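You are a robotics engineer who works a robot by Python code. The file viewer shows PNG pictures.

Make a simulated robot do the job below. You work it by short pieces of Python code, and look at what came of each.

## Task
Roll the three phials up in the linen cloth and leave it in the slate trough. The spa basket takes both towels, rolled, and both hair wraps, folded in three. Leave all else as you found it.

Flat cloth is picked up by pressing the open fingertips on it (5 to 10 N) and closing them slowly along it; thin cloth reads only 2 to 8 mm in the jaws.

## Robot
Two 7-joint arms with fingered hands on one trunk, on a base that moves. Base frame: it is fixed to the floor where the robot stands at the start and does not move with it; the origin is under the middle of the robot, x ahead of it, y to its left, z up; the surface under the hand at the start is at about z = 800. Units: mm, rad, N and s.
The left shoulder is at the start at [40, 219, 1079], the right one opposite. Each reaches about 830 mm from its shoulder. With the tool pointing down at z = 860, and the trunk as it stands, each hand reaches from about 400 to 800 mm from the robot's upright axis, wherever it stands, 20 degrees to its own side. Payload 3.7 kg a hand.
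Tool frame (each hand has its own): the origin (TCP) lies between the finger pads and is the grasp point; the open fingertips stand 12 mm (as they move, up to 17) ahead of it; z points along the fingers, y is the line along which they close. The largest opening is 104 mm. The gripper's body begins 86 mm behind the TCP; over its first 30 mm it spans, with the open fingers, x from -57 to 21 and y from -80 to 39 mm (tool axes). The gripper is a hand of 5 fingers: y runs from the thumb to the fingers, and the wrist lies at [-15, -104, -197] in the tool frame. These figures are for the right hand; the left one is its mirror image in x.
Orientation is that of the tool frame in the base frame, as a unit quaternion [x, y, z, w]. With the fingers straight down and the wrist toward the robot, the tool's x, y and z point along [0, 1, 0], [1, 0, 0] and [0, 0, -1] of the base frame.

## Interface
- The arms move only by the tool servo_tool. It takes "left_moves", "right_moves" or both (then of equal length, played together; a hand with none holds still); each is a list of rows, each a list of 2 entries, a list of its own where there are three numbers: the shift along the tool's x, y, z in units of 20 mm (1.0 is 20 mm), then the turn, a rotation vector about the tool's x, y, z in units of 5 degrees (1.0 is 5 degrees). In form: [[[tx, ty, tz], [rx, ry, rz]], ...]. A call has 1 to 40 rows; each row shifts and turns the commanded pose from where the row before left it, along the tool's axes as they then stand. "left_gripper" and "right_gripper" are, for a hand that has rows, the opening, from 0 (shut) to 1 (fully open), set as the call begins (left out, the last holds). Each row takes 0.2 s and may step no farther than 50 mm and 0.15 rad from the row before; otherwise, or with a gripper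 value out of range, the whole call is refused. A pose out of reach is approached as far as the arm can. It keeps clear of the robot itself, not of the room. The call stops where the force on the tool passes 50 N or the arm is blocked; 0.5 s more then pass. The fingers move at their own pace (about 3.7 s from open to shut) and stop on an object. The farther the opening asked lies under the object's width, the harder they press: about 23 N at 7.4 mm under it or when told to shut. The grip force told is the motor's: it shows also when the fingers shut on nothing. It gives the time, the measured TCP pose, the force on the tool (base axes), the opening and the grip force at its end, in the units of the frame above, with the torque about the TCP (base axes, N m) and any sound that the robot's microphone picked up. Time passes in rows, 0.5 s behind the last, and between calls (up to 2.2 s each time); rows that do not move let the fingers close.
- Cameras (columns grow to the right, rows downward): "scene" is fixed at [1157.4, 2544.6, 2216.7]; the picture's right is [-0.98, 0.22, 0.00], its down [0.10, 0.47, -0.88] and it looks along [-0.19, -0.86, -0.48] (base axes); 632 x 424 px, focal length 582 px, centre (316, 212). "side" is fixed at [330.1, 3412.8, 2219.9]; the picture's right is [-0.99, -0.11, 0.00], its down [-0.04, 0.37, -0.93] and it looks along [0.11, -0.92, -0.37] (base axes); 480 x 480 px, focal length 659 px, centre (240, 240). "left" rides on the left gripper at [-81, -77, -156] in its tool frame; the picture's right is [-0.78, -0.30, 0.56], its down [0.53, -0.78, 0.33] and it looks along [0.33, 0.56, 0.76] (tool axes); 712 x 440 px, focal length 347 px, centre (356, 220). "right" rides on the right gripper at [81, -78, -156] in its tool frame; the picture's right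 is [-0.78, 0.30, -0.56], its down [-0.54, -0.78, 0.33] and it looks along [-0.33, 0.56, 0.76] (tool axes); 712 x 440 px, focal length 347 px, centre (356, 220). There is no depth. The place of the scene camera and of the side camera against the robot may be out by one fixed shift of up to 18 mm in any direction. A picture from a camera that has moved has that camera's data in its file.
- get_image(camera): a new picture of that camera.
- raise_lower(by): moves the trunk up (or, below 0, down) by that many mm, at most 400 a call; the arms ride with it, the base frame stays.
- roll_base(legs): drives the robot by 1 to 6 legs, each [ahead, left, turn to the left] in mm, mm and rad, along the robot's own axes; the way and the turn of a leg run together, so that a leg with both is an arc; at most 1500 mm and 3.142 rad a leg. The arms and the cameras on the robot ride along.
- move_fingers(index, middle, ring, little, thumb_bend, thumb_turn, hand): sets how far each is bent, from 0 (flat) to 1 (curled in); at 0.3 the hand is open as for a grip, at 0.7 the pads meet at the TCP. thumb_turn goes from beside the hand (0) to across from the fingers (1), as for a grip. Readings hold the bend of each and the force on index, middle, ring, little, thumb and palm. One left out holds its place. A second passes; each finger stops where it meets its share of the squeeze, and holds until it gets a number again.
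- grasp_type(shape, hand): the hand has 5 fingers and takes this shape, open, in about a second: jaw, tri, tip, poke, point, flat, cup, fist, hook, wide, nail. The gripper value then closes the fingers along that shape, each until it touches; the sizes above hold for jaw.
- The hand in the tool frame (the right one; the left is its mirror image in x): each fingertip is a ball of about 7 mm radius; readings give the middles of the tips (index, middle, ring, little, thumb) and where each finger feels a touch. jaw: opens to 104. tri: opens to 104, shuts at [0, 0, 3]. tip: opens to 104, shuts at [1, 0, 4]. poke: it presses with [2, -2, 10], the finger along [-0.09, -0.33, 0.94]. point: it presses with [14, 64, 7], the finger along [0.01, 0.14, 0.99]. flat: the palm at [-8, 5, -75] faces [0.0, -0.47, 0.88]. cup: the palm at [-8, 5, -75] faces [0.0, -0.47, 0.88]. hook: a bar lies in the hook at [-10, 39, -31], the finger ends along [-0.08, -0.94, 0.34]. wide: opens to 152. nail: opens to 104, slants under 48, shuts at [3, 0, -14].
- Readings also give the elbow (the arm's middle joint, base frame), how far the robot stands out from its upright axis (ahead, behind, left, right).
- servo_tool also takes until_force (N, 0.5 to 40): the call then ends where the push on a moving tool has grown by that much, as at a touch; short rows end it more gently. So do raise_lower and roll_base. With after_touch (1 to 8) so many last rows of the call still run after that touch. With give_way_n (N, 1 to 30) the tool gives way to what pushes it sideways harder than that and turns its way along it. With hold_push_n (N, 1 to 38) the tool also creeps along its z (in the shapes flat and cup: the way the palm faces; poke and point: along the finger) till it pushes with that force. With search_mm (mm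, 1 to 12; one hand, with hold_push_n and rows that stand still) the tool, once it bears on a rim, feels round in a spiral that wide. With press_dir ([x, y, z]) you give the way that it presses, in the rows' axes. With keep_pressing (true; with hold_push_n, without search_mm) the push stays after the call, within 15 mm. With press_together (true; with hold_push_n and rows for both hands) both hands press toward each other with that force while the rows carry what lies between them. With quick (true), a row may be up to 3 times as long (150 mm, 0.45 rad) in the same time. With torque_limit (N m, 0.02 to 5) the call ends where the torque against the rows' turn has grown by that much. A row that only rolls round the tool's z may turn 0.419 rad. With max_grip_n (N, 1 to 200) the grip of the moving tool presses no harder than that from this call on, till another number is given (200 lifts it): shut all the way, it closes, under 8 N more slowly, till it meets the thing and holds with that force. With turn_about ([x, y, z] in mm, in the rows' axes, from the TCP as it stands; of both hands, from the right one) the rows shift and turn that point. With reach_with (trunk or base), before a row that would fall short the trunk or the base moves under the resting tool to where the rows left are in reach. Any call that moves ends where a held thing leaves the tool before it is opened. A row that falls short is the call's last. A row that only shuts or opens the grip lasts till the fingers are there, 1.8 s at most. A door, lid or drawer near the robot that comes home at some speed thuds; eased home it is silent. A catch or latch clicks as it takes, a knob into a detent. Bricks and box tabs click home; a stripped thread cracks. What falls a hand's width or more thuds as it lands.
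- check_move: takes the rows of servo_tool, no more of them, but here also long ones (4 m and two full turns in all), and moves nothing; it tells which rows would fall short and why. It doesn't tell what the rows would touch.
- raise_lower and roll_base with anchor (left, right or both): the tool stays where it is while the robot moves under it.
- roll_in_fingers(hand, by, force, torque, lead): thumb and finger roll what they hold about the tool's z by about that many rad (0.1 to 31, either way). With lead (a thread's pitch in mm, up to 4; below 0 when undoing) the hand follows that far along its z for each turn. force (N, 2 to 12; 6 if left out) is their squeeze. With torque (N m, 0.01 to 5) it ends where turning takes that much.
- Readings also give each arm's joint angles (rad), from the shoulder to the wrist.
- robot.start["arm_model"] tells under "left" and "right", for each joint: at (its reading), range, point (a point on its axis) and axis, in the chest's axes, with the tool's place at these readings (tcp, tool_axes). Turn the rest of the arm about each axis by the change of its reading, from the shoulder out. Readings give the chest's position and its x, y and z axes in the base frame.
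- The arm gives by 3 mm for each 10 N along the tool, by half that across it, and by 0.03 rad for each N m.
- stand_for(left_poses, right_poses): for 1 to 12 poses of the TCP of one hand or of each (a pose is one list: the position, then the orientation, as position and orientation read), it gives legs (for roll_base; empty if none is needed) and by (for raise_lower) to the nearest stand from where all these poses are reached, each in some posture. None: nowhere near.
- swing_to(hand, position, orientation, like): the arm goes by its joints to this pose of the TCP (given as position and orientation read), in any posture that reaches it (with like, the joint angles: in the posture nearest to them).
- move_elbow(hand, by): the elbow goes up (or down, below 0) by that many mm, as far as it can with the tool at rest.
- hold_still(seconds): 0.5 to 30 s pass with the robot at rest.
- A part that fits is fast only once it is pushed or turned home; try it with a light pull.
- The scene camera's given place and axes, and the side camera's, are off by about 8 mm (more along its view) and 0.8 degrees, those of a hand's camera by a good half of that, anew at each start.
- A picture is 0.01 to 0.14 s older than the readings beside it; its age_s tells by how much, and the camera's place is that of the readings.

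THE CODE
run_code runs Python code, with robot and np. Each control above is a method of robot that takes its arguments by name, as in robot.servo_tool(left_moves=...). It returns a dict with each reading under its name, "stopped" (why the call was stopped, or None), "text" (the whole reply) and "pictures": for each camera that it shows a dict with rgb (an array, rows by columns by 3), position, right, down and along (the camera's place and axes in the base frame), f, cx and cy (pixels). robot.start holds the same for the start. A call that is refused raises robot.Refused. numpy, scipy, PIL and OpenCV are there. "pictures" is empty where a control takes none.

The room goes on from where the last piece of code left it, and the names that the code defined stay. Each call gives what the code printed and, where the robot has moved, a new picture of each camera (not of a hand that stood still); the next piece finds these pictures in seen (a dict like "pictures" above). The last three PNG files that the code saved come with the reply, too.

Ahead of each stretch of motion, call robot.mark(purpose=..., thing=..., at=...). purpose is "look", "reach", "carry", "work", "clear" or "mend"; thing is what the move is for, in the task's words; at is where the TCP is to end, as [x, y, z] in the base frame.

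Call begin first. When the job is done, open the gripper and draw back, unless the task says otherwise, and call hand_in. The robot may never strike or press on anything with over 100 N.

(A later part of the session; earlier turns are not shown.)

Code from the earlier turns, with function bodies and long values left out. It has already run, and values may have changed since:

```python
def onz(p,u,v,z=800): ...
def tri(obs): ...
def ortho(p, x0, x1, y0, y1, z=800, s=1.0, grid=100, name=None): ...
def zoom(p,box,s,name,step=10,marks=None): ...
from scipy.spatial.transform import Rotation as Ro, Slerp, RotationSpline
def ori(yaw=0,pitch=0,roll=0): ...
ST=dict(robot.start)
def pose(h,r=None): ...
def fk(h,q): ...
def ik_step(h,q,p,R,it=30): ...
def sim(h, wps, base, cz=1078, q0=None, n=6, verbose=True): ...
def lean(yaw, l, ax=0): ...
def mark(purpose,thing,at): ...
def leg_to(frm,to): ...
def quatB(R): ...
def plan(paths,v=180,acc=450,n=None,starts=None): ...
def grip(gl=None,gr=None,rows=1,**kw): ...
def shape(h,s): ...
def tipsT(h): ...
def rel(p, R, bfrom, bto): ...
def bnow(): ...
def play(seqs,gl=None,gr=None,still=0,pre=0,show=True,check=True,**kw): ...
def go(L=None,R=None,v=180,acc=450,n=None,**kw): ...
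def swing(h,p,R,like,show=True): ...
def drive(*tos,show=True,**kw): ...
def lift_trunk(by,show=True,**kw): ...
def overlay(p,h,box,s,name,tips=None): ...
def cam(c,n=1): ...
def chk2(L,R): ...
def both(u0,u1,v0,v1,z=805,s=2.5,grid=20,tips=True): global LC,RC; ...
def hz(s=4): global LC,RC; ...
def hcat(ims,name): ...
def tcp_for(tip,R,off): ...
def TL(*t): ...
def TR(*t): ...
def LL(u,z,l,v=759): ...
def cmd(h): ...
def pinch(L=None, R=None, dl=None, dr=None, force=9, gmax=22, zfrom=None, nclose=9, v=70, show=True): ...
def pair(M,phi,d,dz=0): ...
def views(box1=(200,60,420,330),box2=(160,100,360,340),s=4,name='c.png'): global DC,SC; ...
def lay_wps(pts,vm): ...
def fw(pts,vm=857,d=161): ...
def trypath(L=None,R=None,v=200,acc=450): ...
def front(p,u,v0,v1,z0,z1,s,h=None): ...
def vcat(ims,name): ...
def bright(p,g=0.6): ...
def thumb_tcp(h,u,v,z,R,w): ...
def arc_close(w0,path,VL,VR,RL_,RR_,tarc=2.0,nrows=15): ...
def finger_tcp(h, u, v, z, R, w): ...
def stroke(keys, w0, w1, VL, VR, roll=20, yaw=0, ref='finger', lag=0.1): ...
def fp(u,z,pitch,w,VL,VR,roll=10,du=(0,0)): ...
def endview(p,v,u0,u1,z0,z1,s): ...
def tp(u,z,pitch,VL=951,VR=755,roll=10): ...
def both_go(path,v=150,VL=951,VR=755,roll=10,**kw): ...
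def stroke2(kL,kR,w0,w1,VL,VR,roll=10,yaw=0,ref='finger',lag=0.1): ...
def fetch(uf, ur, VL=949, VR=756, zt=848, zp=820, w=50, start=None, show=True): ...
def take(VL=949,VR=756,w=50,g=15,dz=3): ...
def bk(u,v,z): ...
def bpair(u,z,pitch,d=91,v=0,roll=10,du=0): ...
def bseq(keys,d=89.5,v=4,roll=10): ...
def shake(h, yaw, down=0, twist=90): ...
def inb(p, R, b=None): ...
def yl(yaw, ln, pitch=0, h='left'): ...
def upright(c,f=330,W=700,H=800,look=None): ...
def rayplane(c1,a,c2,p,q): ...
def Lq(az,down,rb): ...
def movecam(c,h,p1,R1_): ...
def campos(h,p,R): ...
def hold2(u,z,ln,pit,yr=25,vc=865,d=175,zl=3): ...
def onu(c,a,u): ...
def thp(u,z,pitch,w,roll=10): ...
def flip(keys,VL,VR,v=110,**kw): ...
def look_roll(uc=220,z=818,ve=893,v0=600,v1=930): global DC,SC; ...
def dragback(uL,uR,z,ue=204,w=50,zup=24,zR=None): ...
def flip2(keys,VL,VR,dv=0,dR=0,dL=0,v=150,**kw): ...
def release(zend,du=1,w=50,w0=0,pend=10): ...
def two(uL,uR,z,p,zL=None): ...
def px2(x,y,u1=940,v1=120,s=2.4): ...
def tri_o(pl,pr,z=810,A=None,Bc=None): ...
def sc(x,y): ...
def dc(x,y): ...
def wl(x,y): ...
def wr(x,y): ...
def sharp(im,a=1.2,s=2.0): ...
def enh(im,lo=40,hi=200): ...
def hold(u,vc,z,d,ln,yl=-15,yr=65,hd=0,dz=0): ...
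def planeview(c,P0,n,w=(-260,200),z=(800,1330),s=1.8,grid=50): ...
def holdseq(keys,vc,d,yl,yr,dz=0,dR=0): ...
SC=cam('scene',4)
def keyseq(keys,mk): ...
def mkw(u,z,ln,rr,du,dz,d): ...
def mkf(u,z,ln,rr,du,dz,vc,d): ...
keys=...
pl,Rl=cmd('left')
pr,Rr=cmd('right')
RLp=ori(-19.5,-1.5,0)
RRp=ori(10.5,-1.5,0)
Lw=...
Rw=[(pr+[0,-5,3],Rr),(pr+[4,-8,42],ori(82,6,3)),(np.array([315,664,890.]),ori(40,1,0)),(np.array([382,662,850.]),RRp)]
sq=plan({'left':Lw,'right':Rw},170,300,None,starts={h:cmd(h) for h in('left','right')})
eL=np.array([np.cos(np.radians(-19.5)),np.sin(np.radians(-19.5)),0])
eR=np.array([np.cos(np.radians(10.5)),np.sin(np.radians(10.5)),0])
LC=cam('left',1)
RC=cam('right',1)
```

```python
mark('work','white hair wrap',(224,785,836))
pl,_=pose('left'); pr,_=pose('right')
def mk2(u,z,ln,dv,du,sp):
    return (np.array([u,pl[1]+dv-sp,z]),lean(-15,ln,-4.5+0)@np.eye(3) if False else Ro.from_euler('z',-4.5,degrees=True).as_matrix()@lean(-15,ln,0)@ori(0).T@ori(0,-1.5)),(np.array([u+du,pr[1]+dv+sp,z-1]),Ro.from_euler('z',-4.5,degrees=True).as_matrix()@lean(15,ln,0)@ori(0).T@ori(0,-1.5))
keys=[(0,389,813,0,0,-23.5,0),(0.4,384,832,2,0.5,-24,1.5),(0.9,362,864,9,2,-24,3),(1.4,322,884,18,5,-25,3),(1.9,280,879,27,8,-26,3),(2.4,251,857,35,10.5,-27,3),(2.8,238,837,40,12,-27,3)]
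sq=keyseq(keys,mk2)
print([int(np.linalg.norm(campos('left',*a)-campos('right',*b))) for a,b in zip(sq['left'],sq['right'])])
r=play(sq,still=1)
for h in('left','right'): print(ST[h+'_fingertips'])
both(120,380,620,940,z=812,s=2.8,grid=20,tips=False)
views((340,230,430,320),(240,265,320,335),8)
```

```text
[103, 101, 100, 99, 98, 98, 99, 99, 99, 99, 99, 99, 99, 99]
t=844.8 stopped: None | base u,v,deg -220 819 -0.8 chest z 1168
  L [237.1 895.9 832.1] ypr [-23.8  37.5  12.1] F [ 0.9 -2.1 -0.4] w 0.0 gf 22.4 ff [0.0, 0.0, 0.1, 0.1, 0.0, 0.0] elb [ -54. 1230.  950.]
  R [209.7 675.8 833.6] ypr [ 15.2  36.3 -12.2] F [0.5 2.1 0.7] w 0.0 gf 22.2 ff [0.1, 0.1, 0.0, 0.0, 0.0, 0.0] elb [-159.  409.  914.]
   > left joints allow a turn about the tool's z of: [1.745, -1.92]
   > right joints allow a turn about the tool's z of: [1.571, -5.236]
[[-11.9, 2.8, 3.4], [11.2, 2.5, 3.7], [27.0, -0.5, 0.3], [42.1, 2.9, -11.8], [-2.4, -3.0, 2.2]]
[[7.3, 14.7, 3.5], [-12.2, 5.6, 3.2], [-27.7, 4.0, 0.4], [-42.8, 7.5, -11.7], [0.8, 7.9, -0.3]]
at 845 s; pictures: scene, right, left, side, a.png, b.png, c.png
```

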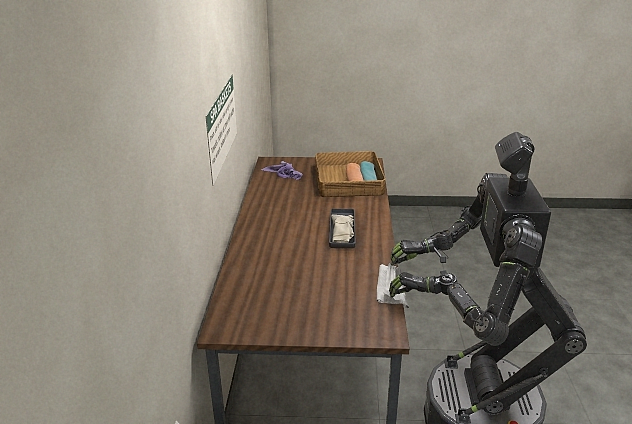

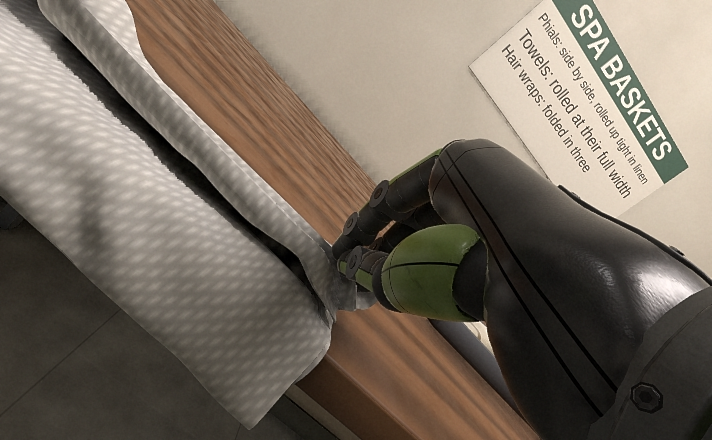

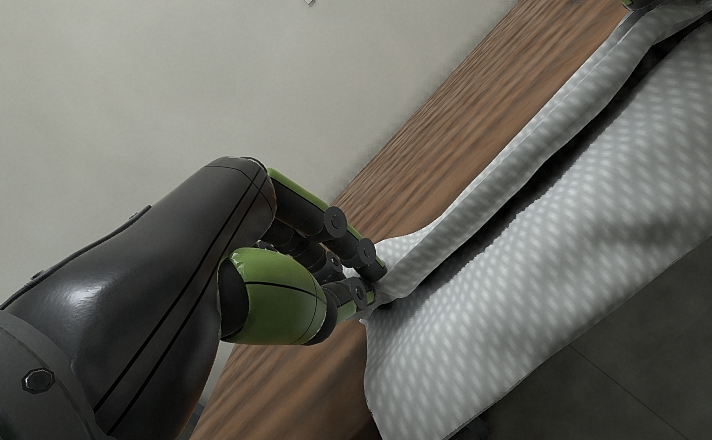

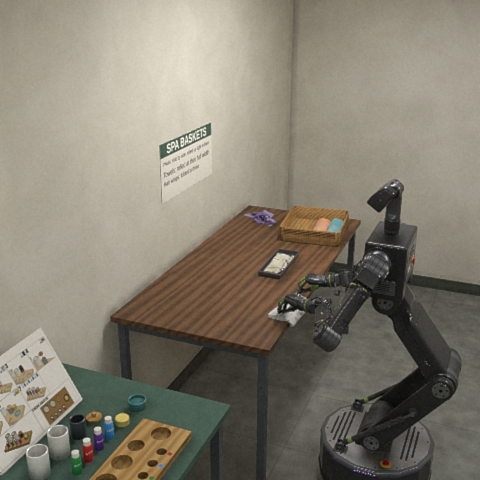

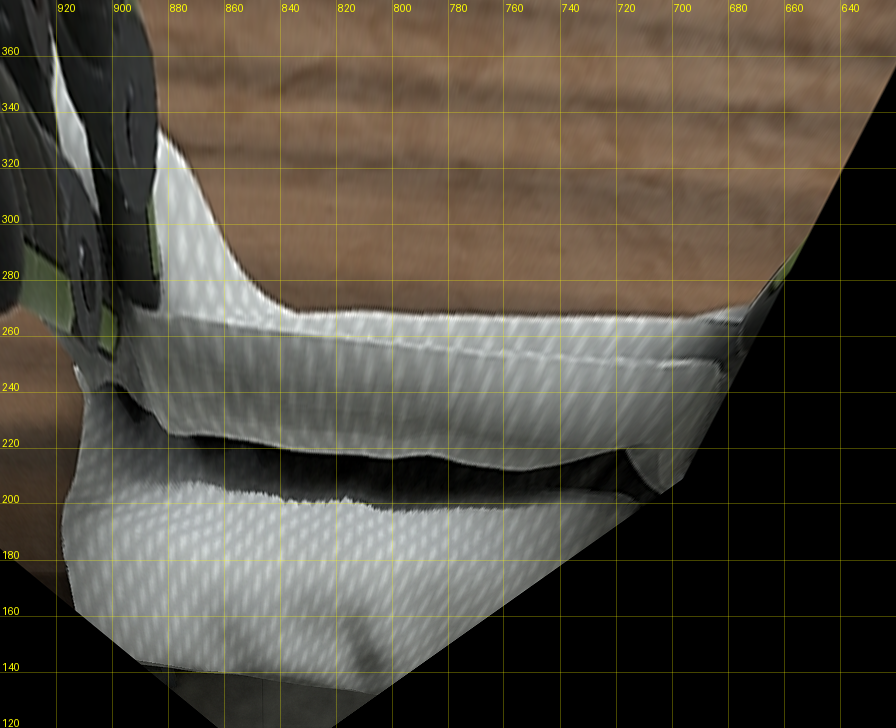

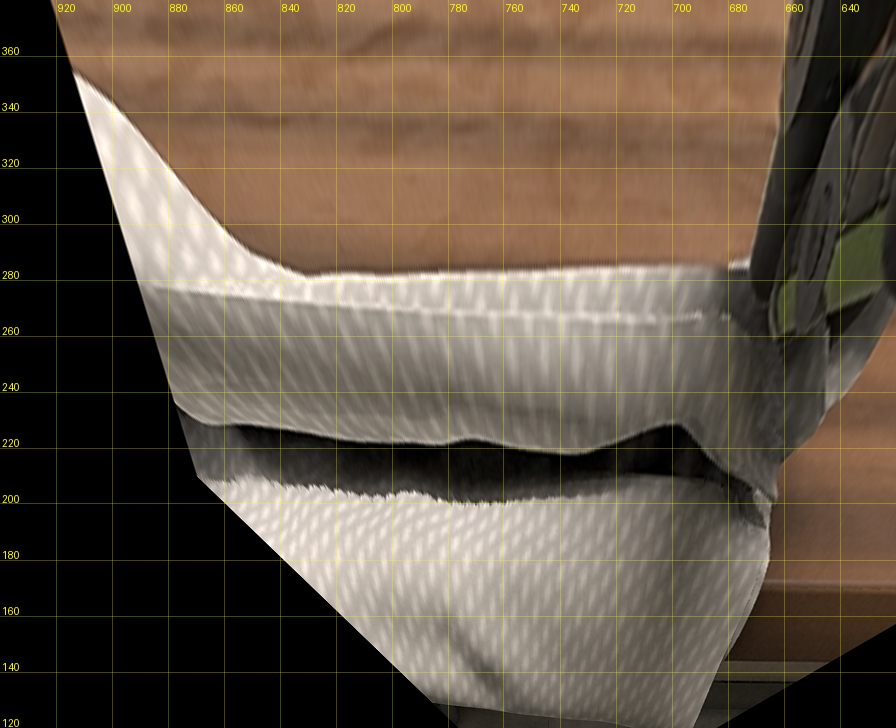

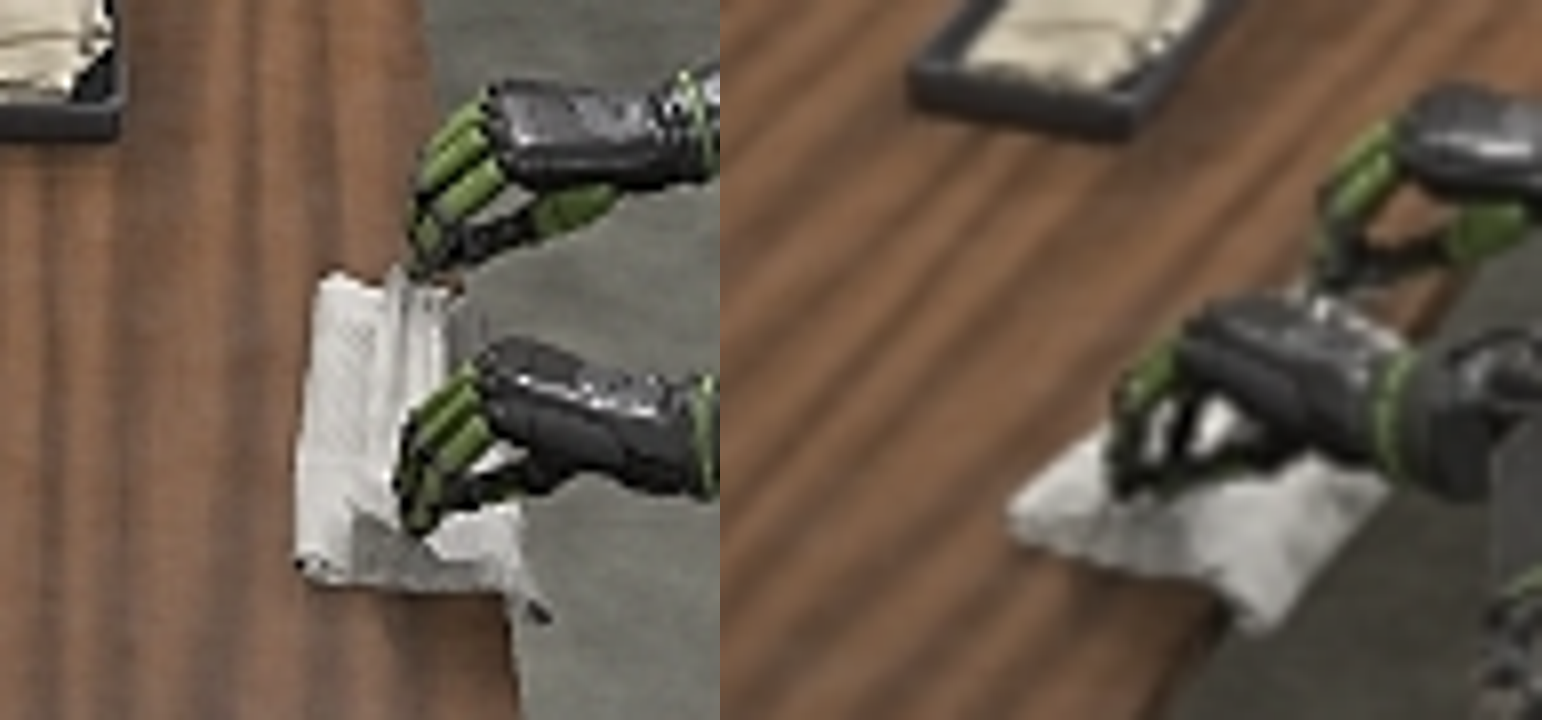

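```python
SC=cam('scene',8);DC=cam('side',8)
hcat([ortho(SC,120,380,620,960,810,2.6,grid=20),ortho(DC,120,380,620,960,810,2.6,grid=20)],'a.png')
print('table edge',onz(SC,340+510/8,230+620/8,801))
print('fold1 left',tri([(LC,378,438),(SC,340+548/8,230+618/8)]))
print('fold1 right',tri([(RC,250,430),(SC,340+490/8,230+325/8)]))
```

```text
table edge [190.5 932.1 801. ]
fold1 left (array([174.1, 924.6, 800.5]), [np.float64(3.8777813393815728), np.float64(3.8777813393815204)])
fold1 right (array([168.7, 657.5, 771.8]), [np.float64(13.827896641826417), np.float64(13.82789664182623)])
at 845 s; pictures: a.png
```

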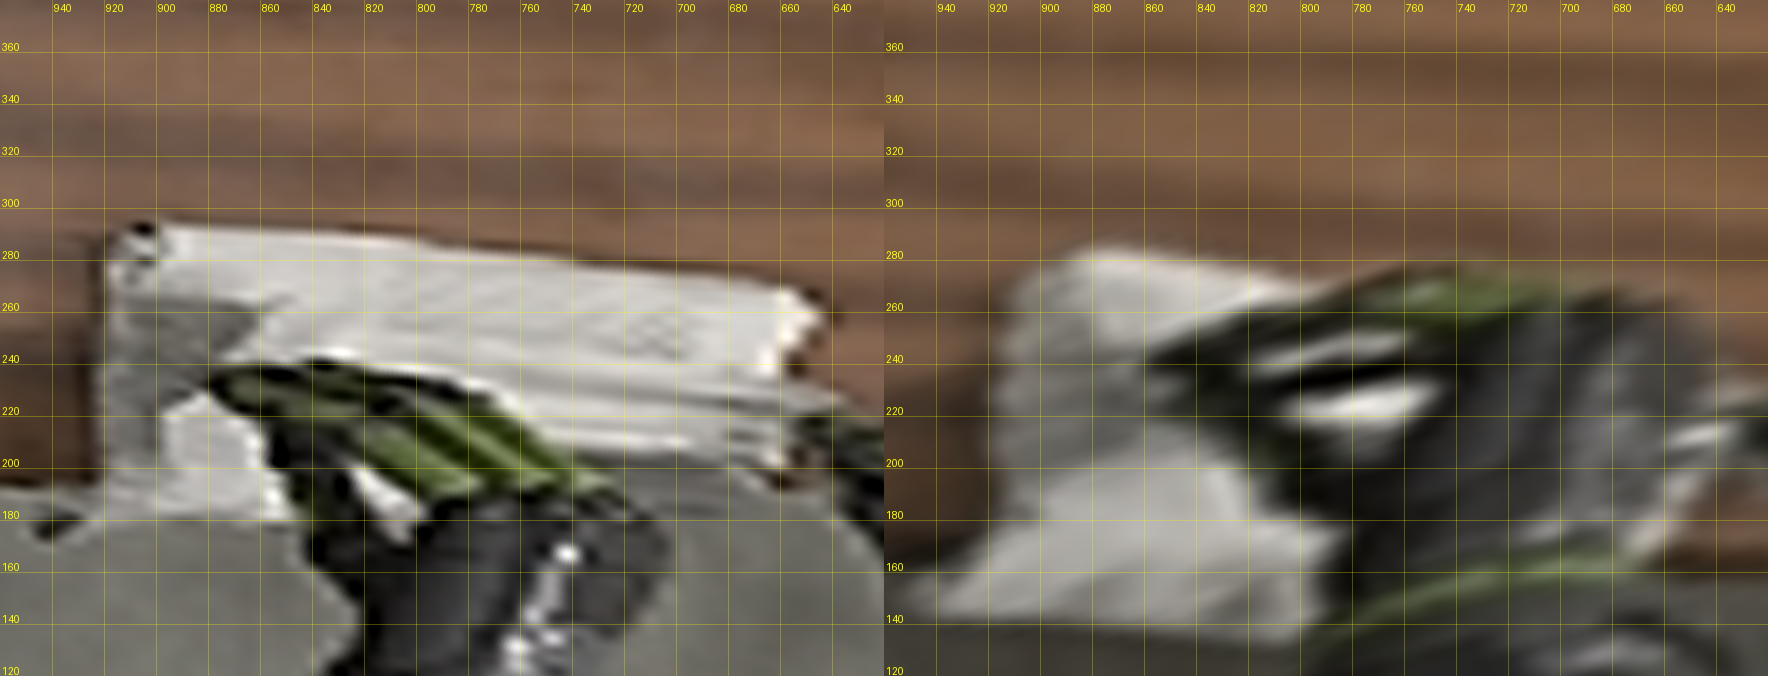

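```python
mark('clear','white hair wrap',(222,785,852))
pl,Rl=cmd('left'); pr,Rr=cmd('right')
ds=[np.array([x,0,z]) for x,z in((0.5,3),(1,6),(1,9),(0,12),(-1,15),(-3,17),(-5,19),(-8,20),(-11,20))]
r=play({'left':[(pl+d,Rl) for d in ds],'right':[(pr+d,Rr) for d in ds]},gl=56/104,gr=56/104,still=1)
for h in('left','right'): print(tipsT(h).round())
views((340,230,430,320),(240,265,320,335),8)
```

```text
t=847.7 stopped: None | base u,v,deg -220 819 -0.8 chest z 1168
  L [226.  896.1 852. ] ypr [-23.9  37.4  12. ] F [ 1.  -0.6 -0.3] w 55.8 gf 0.1 ff [0.0, 0.0, 0.0, 0.0, 0.1, 0.1] elb [ -55. 1234.  954.]
  R [199.1 674.9 854.1] ypr [ 15.2  36.3 -12.2] F [0.8 0.2 0.6] w 55.1 gf 0.0 ff [0.0, 0.0, 0.0, 0.0, 0.0, 0.0] elb [-161.  404.  917.]
   > left joints allow a turn about the tool's z of: [1.745, -1.92]
   > right joints allow a turn about the tool's z of: [1.571, -5.411]
[[252. 878. 869.]
 [257. 895. 872.]
 [260. 910. 878.]
 [258. 925. 891.]
 [202. 907. 828.]]
[[228. 688. 872.]
 [230. 671. 874.]
 [230. 654. 880.]
 [226. 641. 893.]
 [173. 666. 831.]]
at 848 s; pictures: scene, right, left, side, c.png
```

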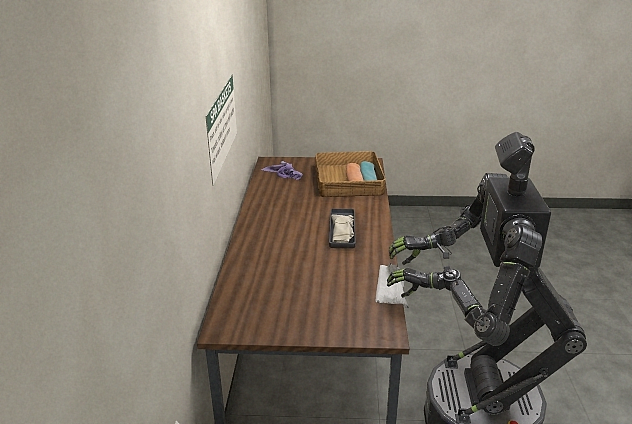

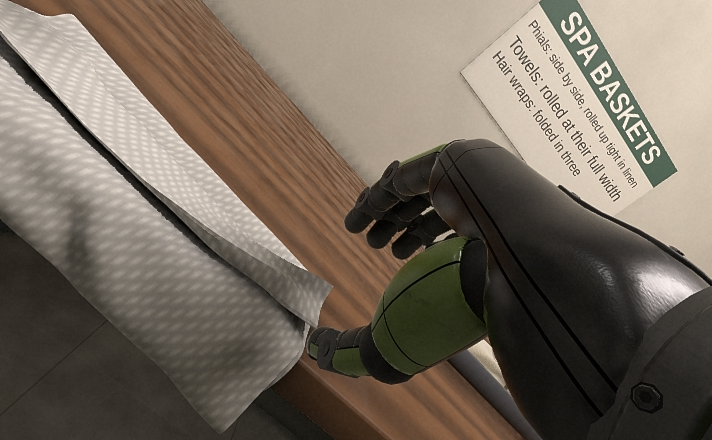

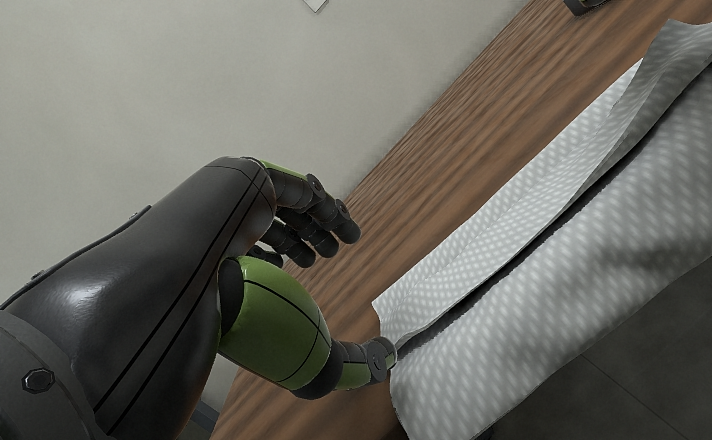

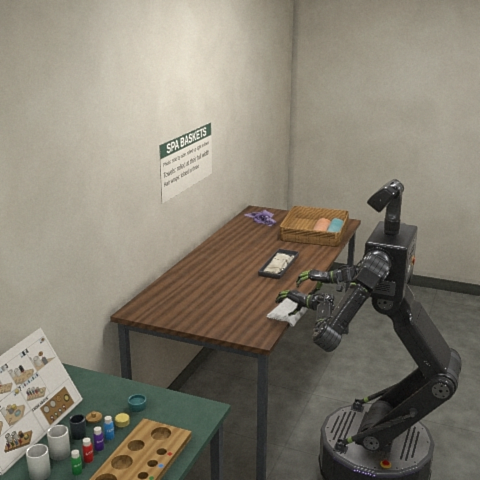

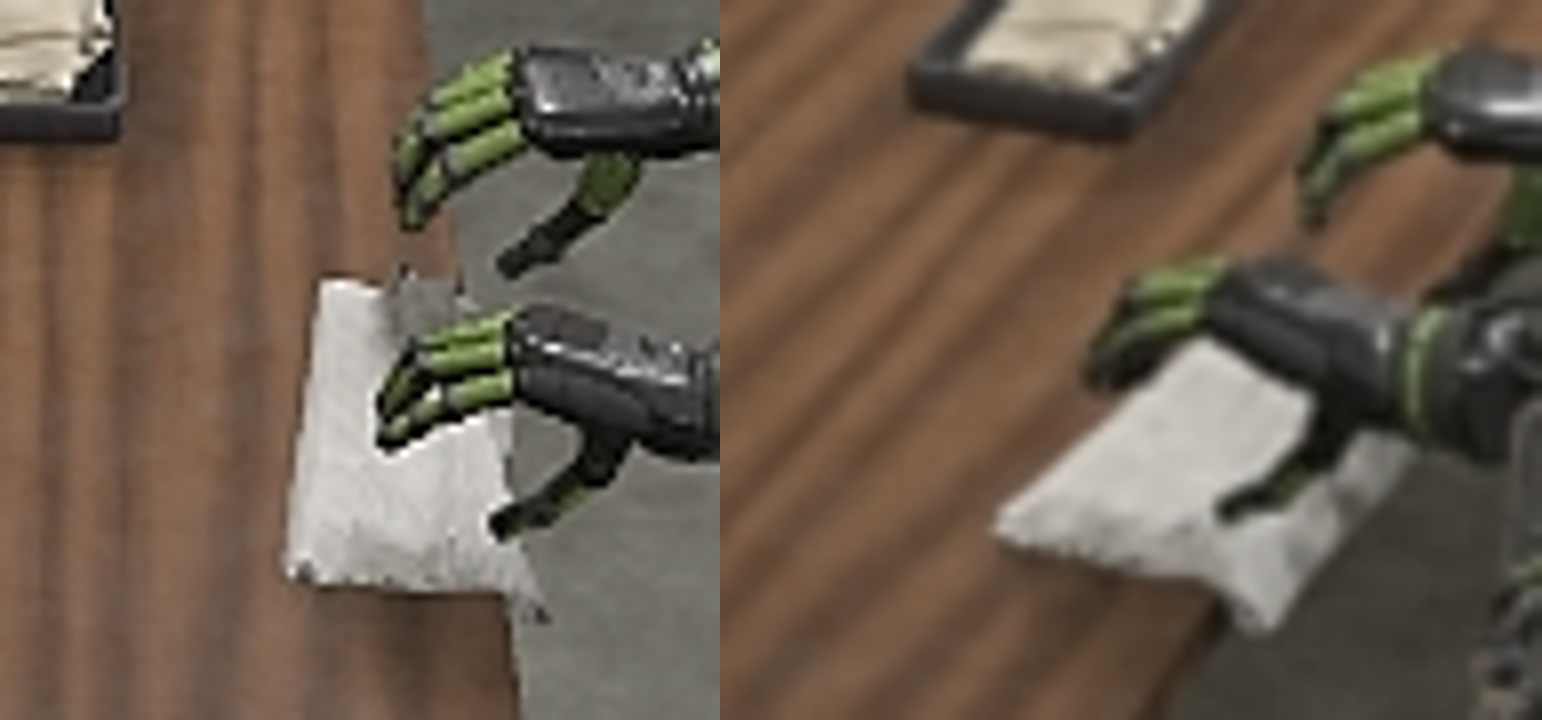

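```python
LC=cam('left',8);RC=cam('right',8);SC=cam('scene',6)
enh(sharp(zoom(LC,(340,10,712,440),3.2,None,step=0),0.6),25,190).save('a.png')
enh(sharp(zoom(RC,(0,0,370,440),3.2,None,step=0),0.6),25,200).save('b.png')
enh(ortho(SC,140,340,620,960,812,4,grid=20),40,230).save('c.png')
print(LC['position'],RC['position'])
print('right stub corner',tri([(RC,333,287),(LC,668,19)]))
print('left hem corner',tri([(LC,396,348),(RC,0,22)]))
```

```text
[ 48.6 850.6 912.6] [ 31.1 742.3 916.8]
right stub corner (array([274.8, 645. , 806.2]), [np.float64(2.8424471176361967), np.float64(2.8424471176362904)])
left hem corner (array([286.4, 928.7, 775.9]), [np.float64(1.680732254281916), np.float64(1.6807322542820566)])
at 848 s; pictures: a.png, b.png, c.png
```

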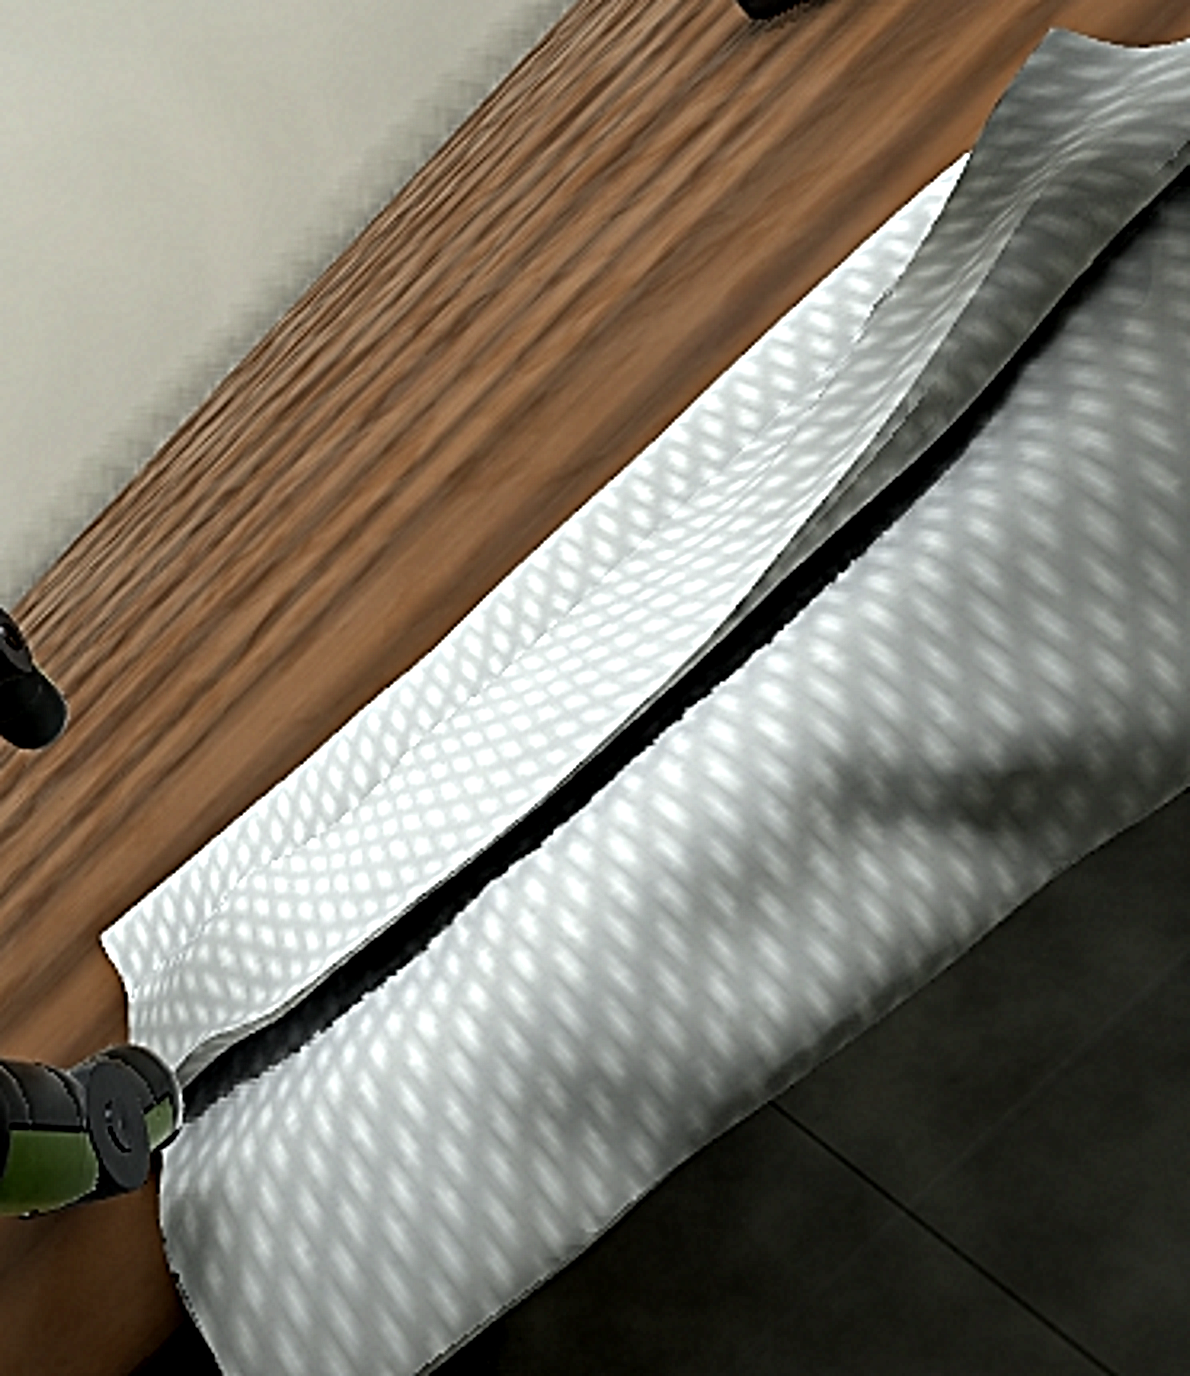

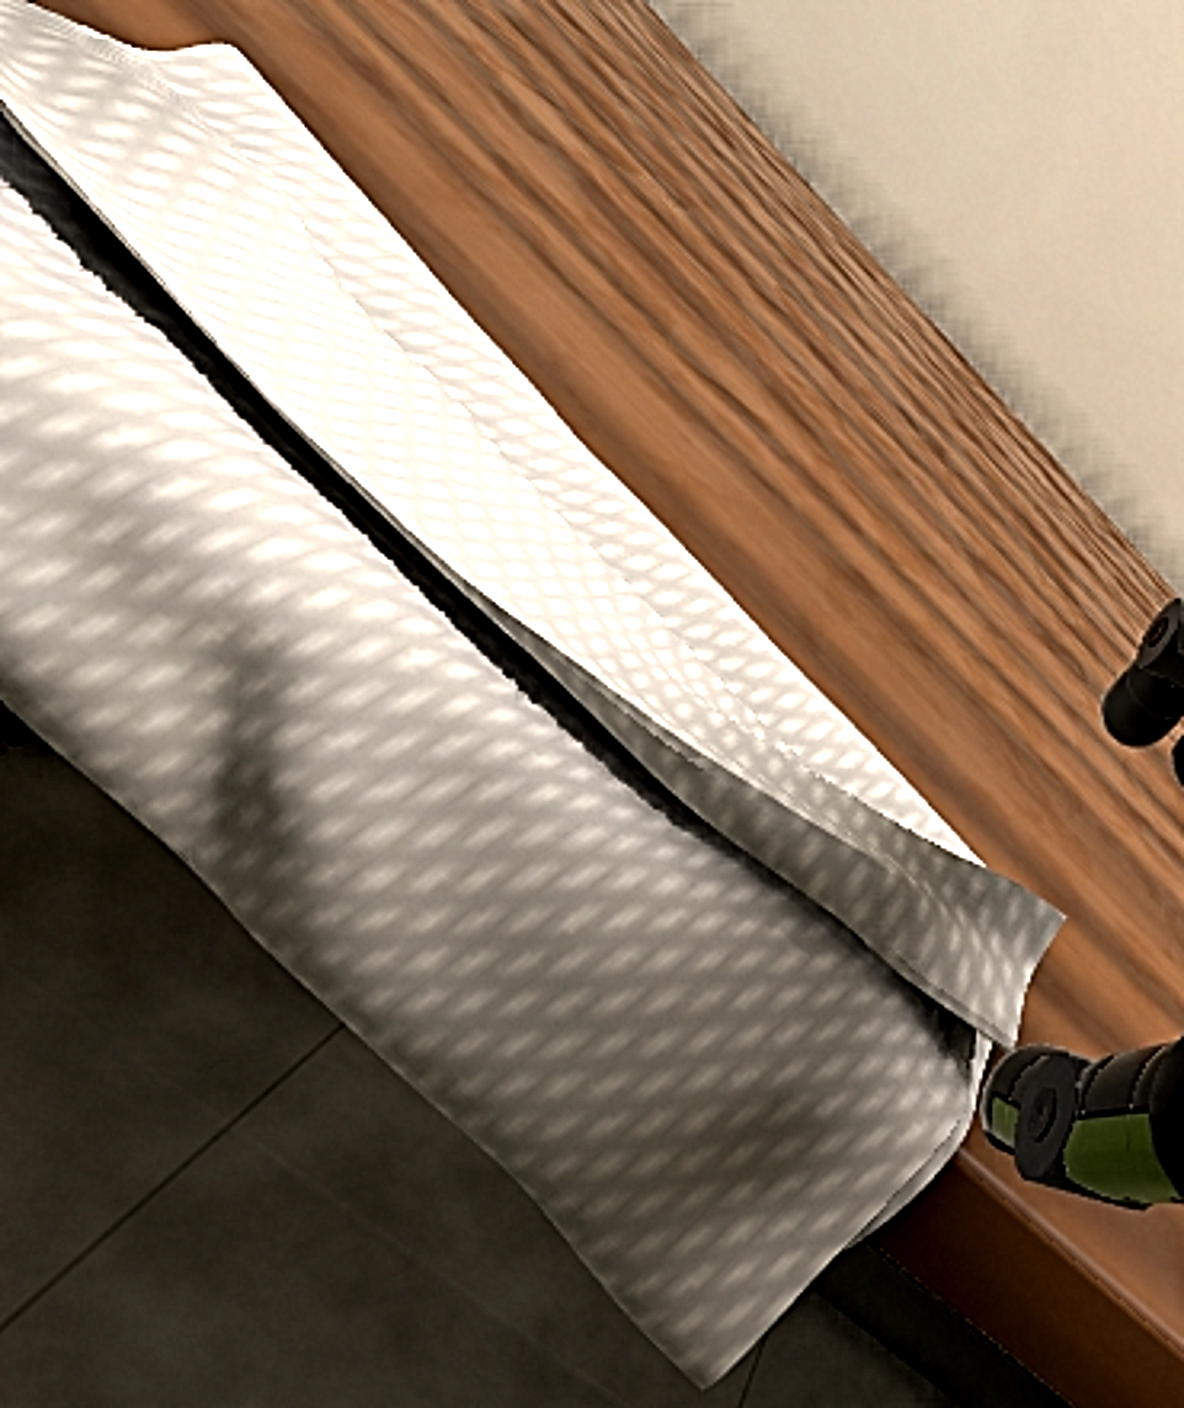

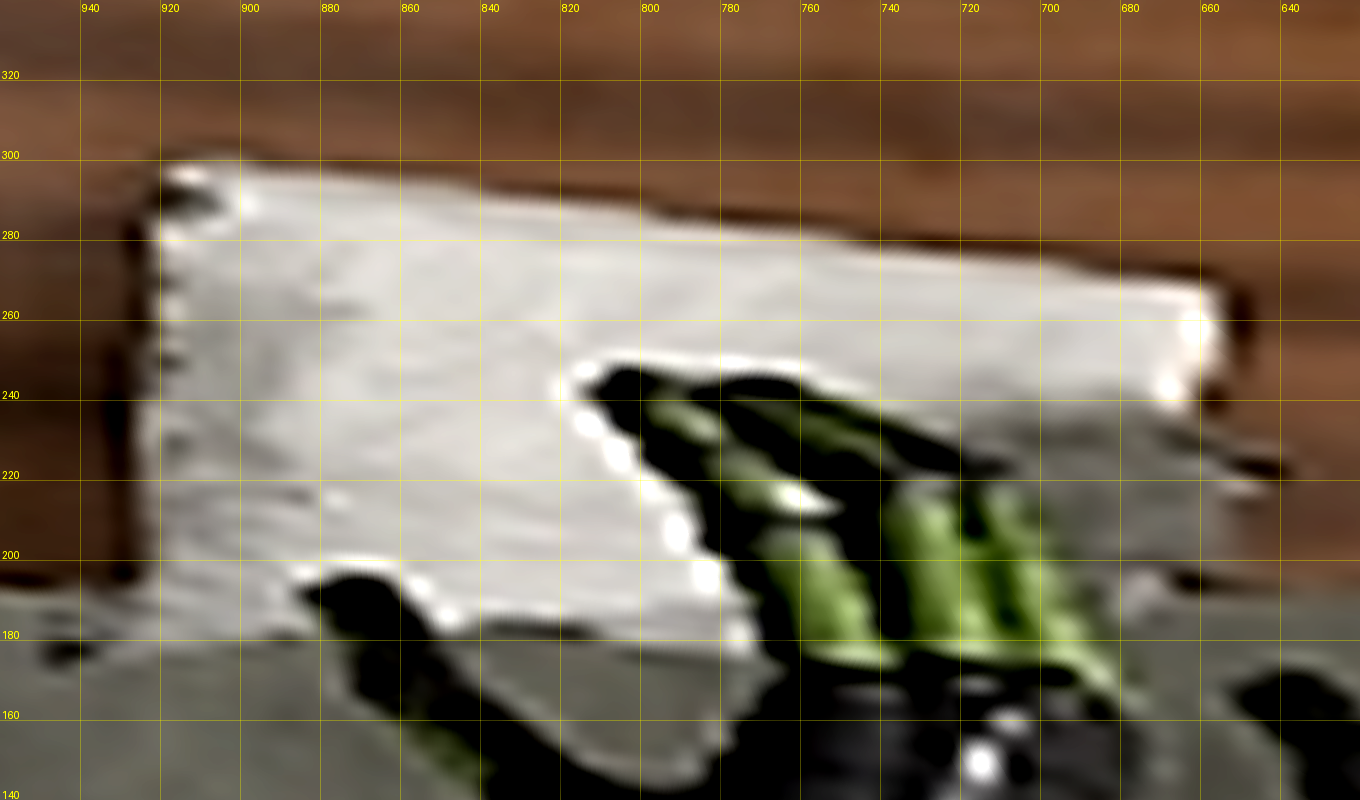

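```python
mark('mend','white hair wrap',(135,787,825))
def fp(h,u,v,z,p,w=56,yaw=5,roll=10):
    s=-1 if h=='left' else 1; R=ori(s*yaw,p,s*roll); return (finger_tcp(h,u,v,z,R,w),R)
KL=[(262,850,12),(260,826,0),(250,821,-1),(205,820.5,-1),(176,819,3)]
KR=[(240,854,12),(240,828,0),(230,821,-1),(188,820,-1),(165,816,3)]
Lw=[fp('left',u,881+(260-u)*0.06,z,p) for u,z,p in KL]; Rw=[fp('right',u,693+(240-u)*0.06,z,p) for u,z,p in KR]
print(trypath(Lw,Rw,v=90,acc=300))
sim('left',Lw,(-220,819,-0.8),1168);sim('right',Rw,(-220,819,-0.8),1168)
```

```text
N=20 every row is in reach
  err 0 0.00 q [ 0.63  0.65 -1.08  2.15  0.16 -1.29  1.22] margin 0.36 j4 elbow [ -13. 1211.  962.] wrist [  94.  942. 1014.]
  err 0 0.00 q [ 0.72  0.61 -1.08  2.04  0.42 -1.35  1.17] margin 0.47 j4 elbow [   9. 1202.  973.] wrist [ 130.  939. 1024.]
  err 0 0.00 q [ 0.73  0.63 -1.12  2.06  0.43 -1.35  1.2 ] margin 0.45 j4 elbow [   9. 1206.  977.] wrist [ 123.  939. 1021.]
  err 0 0.00 q [ 0.7   0.69 -1.18  2.21  0.37 -1.41  1.3 ] margin 0.30 j4 elbow [  -4. 1220.  977.] wrist [  78.  942. 1020.]
  err 0 0.00 q [ 0.63  0.73 -1.25  2.32  0.19 -1.42  1.38] margin 0.20 j4 elbow [ -23. 1230.  972.] wrist [  35.  945. 1009.]
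  err 0 0.00 q [ 0.29  0.69 -0.71  2.27  0.2  -1.24  0.94] margin 0.24 j4 elbow [-100.  405.  929.] wrist [  66.  632. 1015.]
  err 0 0.00 q [ 0.42  0.66 -0.75  2.16  0.42 -1.37  0.91] margin 0.36 j4 elbow [-67. 412. 938.] wrist [ 103.  635. 1023.]
  err 0 0.00 q [ 0.43  0.69 -0.79  2.17  0.43 -1.36  0.96] margin 0.34 j4 elbow [-68. 405. 943.] wrist [  97.  636. 1018.]
  err 0 0.00 q [ 0.37  0.75 -0.85  2.3   0.36 -1.39  1.05] margin 0.21 j4 elbow [-86. 391. 947.] wrist [  55.  639. 1017.]
  err 0 0.00 q [ 0.28  0.8  -0.9   2.38  0.19 -1.33  1.12] margin 0.13 j4 elbow [-109.  380.  948.] wrist [  18.  639. 1003.]
at 848 s; pictures: scene, side
```

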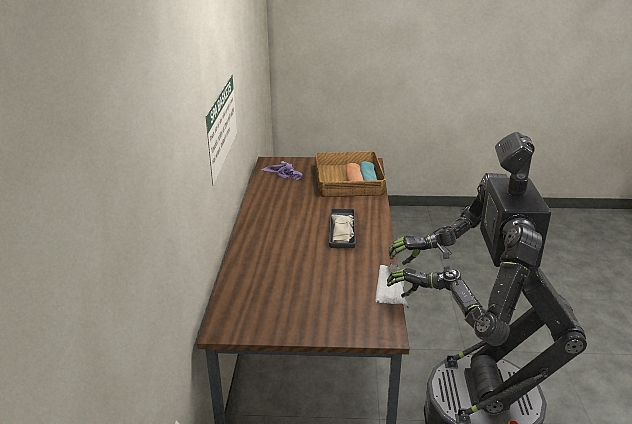

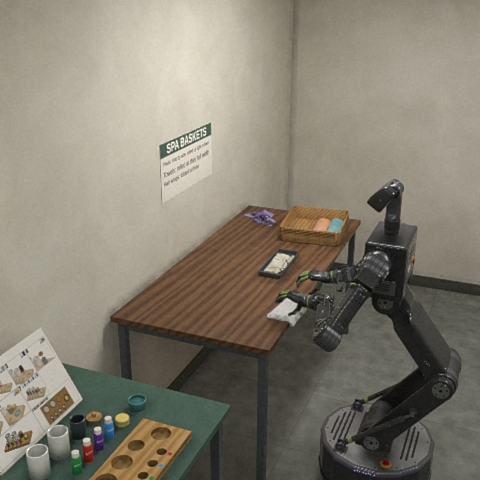

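```python
Lw=[fp('left',u,881,z,p) for u,z,p in [(263,852,13),(261,830,1),(258,821,-1)]]; Rw=[fp('right',u,693,z,p) for u,z,p in [(241,856,13),(241,832,1),(238,821,-1)]]
r=go(L=Lw,R=Rw,v=150,acc=300,still=1)
for h in('left','right'): print(tipsT(h).round())
LC=cam('left',4);RC=cam('right',4)
enh(sharp(zoom(LC,(260,60,660,400),3,None,step=0),0.6),25,210).save('a.png')
enh(sharp(zoom(RC,(50,60,450,400),3,None,step=0),0.6),25,230).save('b.png')
```

```text
t=850.2 stopped: None | base u,v,deg -220 819 -0.8 chest z 1168
  L [227.9 880.7 827.3] ypr [ -5.6  -0.6 -10.1] F [ 0.8 -0.6 -0.6] w 55.8 gf 0.0 ff [0.0, 0.0, 0.1, 0.0, 0.0, 0.0] elb [   9. 1204.  974.]
  R [200.8 692.5 824.3] ypr [ 6.  -1.7  9.7] F [0.5 0.4 0.6] w 55.1 gf 0.0 ff [0.1, 0.0, 0.1, 0.1, 0.0, 0.1] elb [-65. 411. 939.]
   > left joints allow a turn about the tool's z of: [3.84, -0.873]
   > right joints allow a turn about the tool's z of: [0.873, -3.84]
[[262. 870. 824.]
 [264. 887. 821.]
 [266. 904. 822.]
 [270. 921. 831.]
 [192. 883. 825.]]
[[236. 703. 821.]
 [236. 685. 818.]
 [239. 668. 818.]
 [242. 651. 828.]
 [165. 688. 823.]]
at 850 s; pictures: scene, right, left, side, a.png, b.png
```

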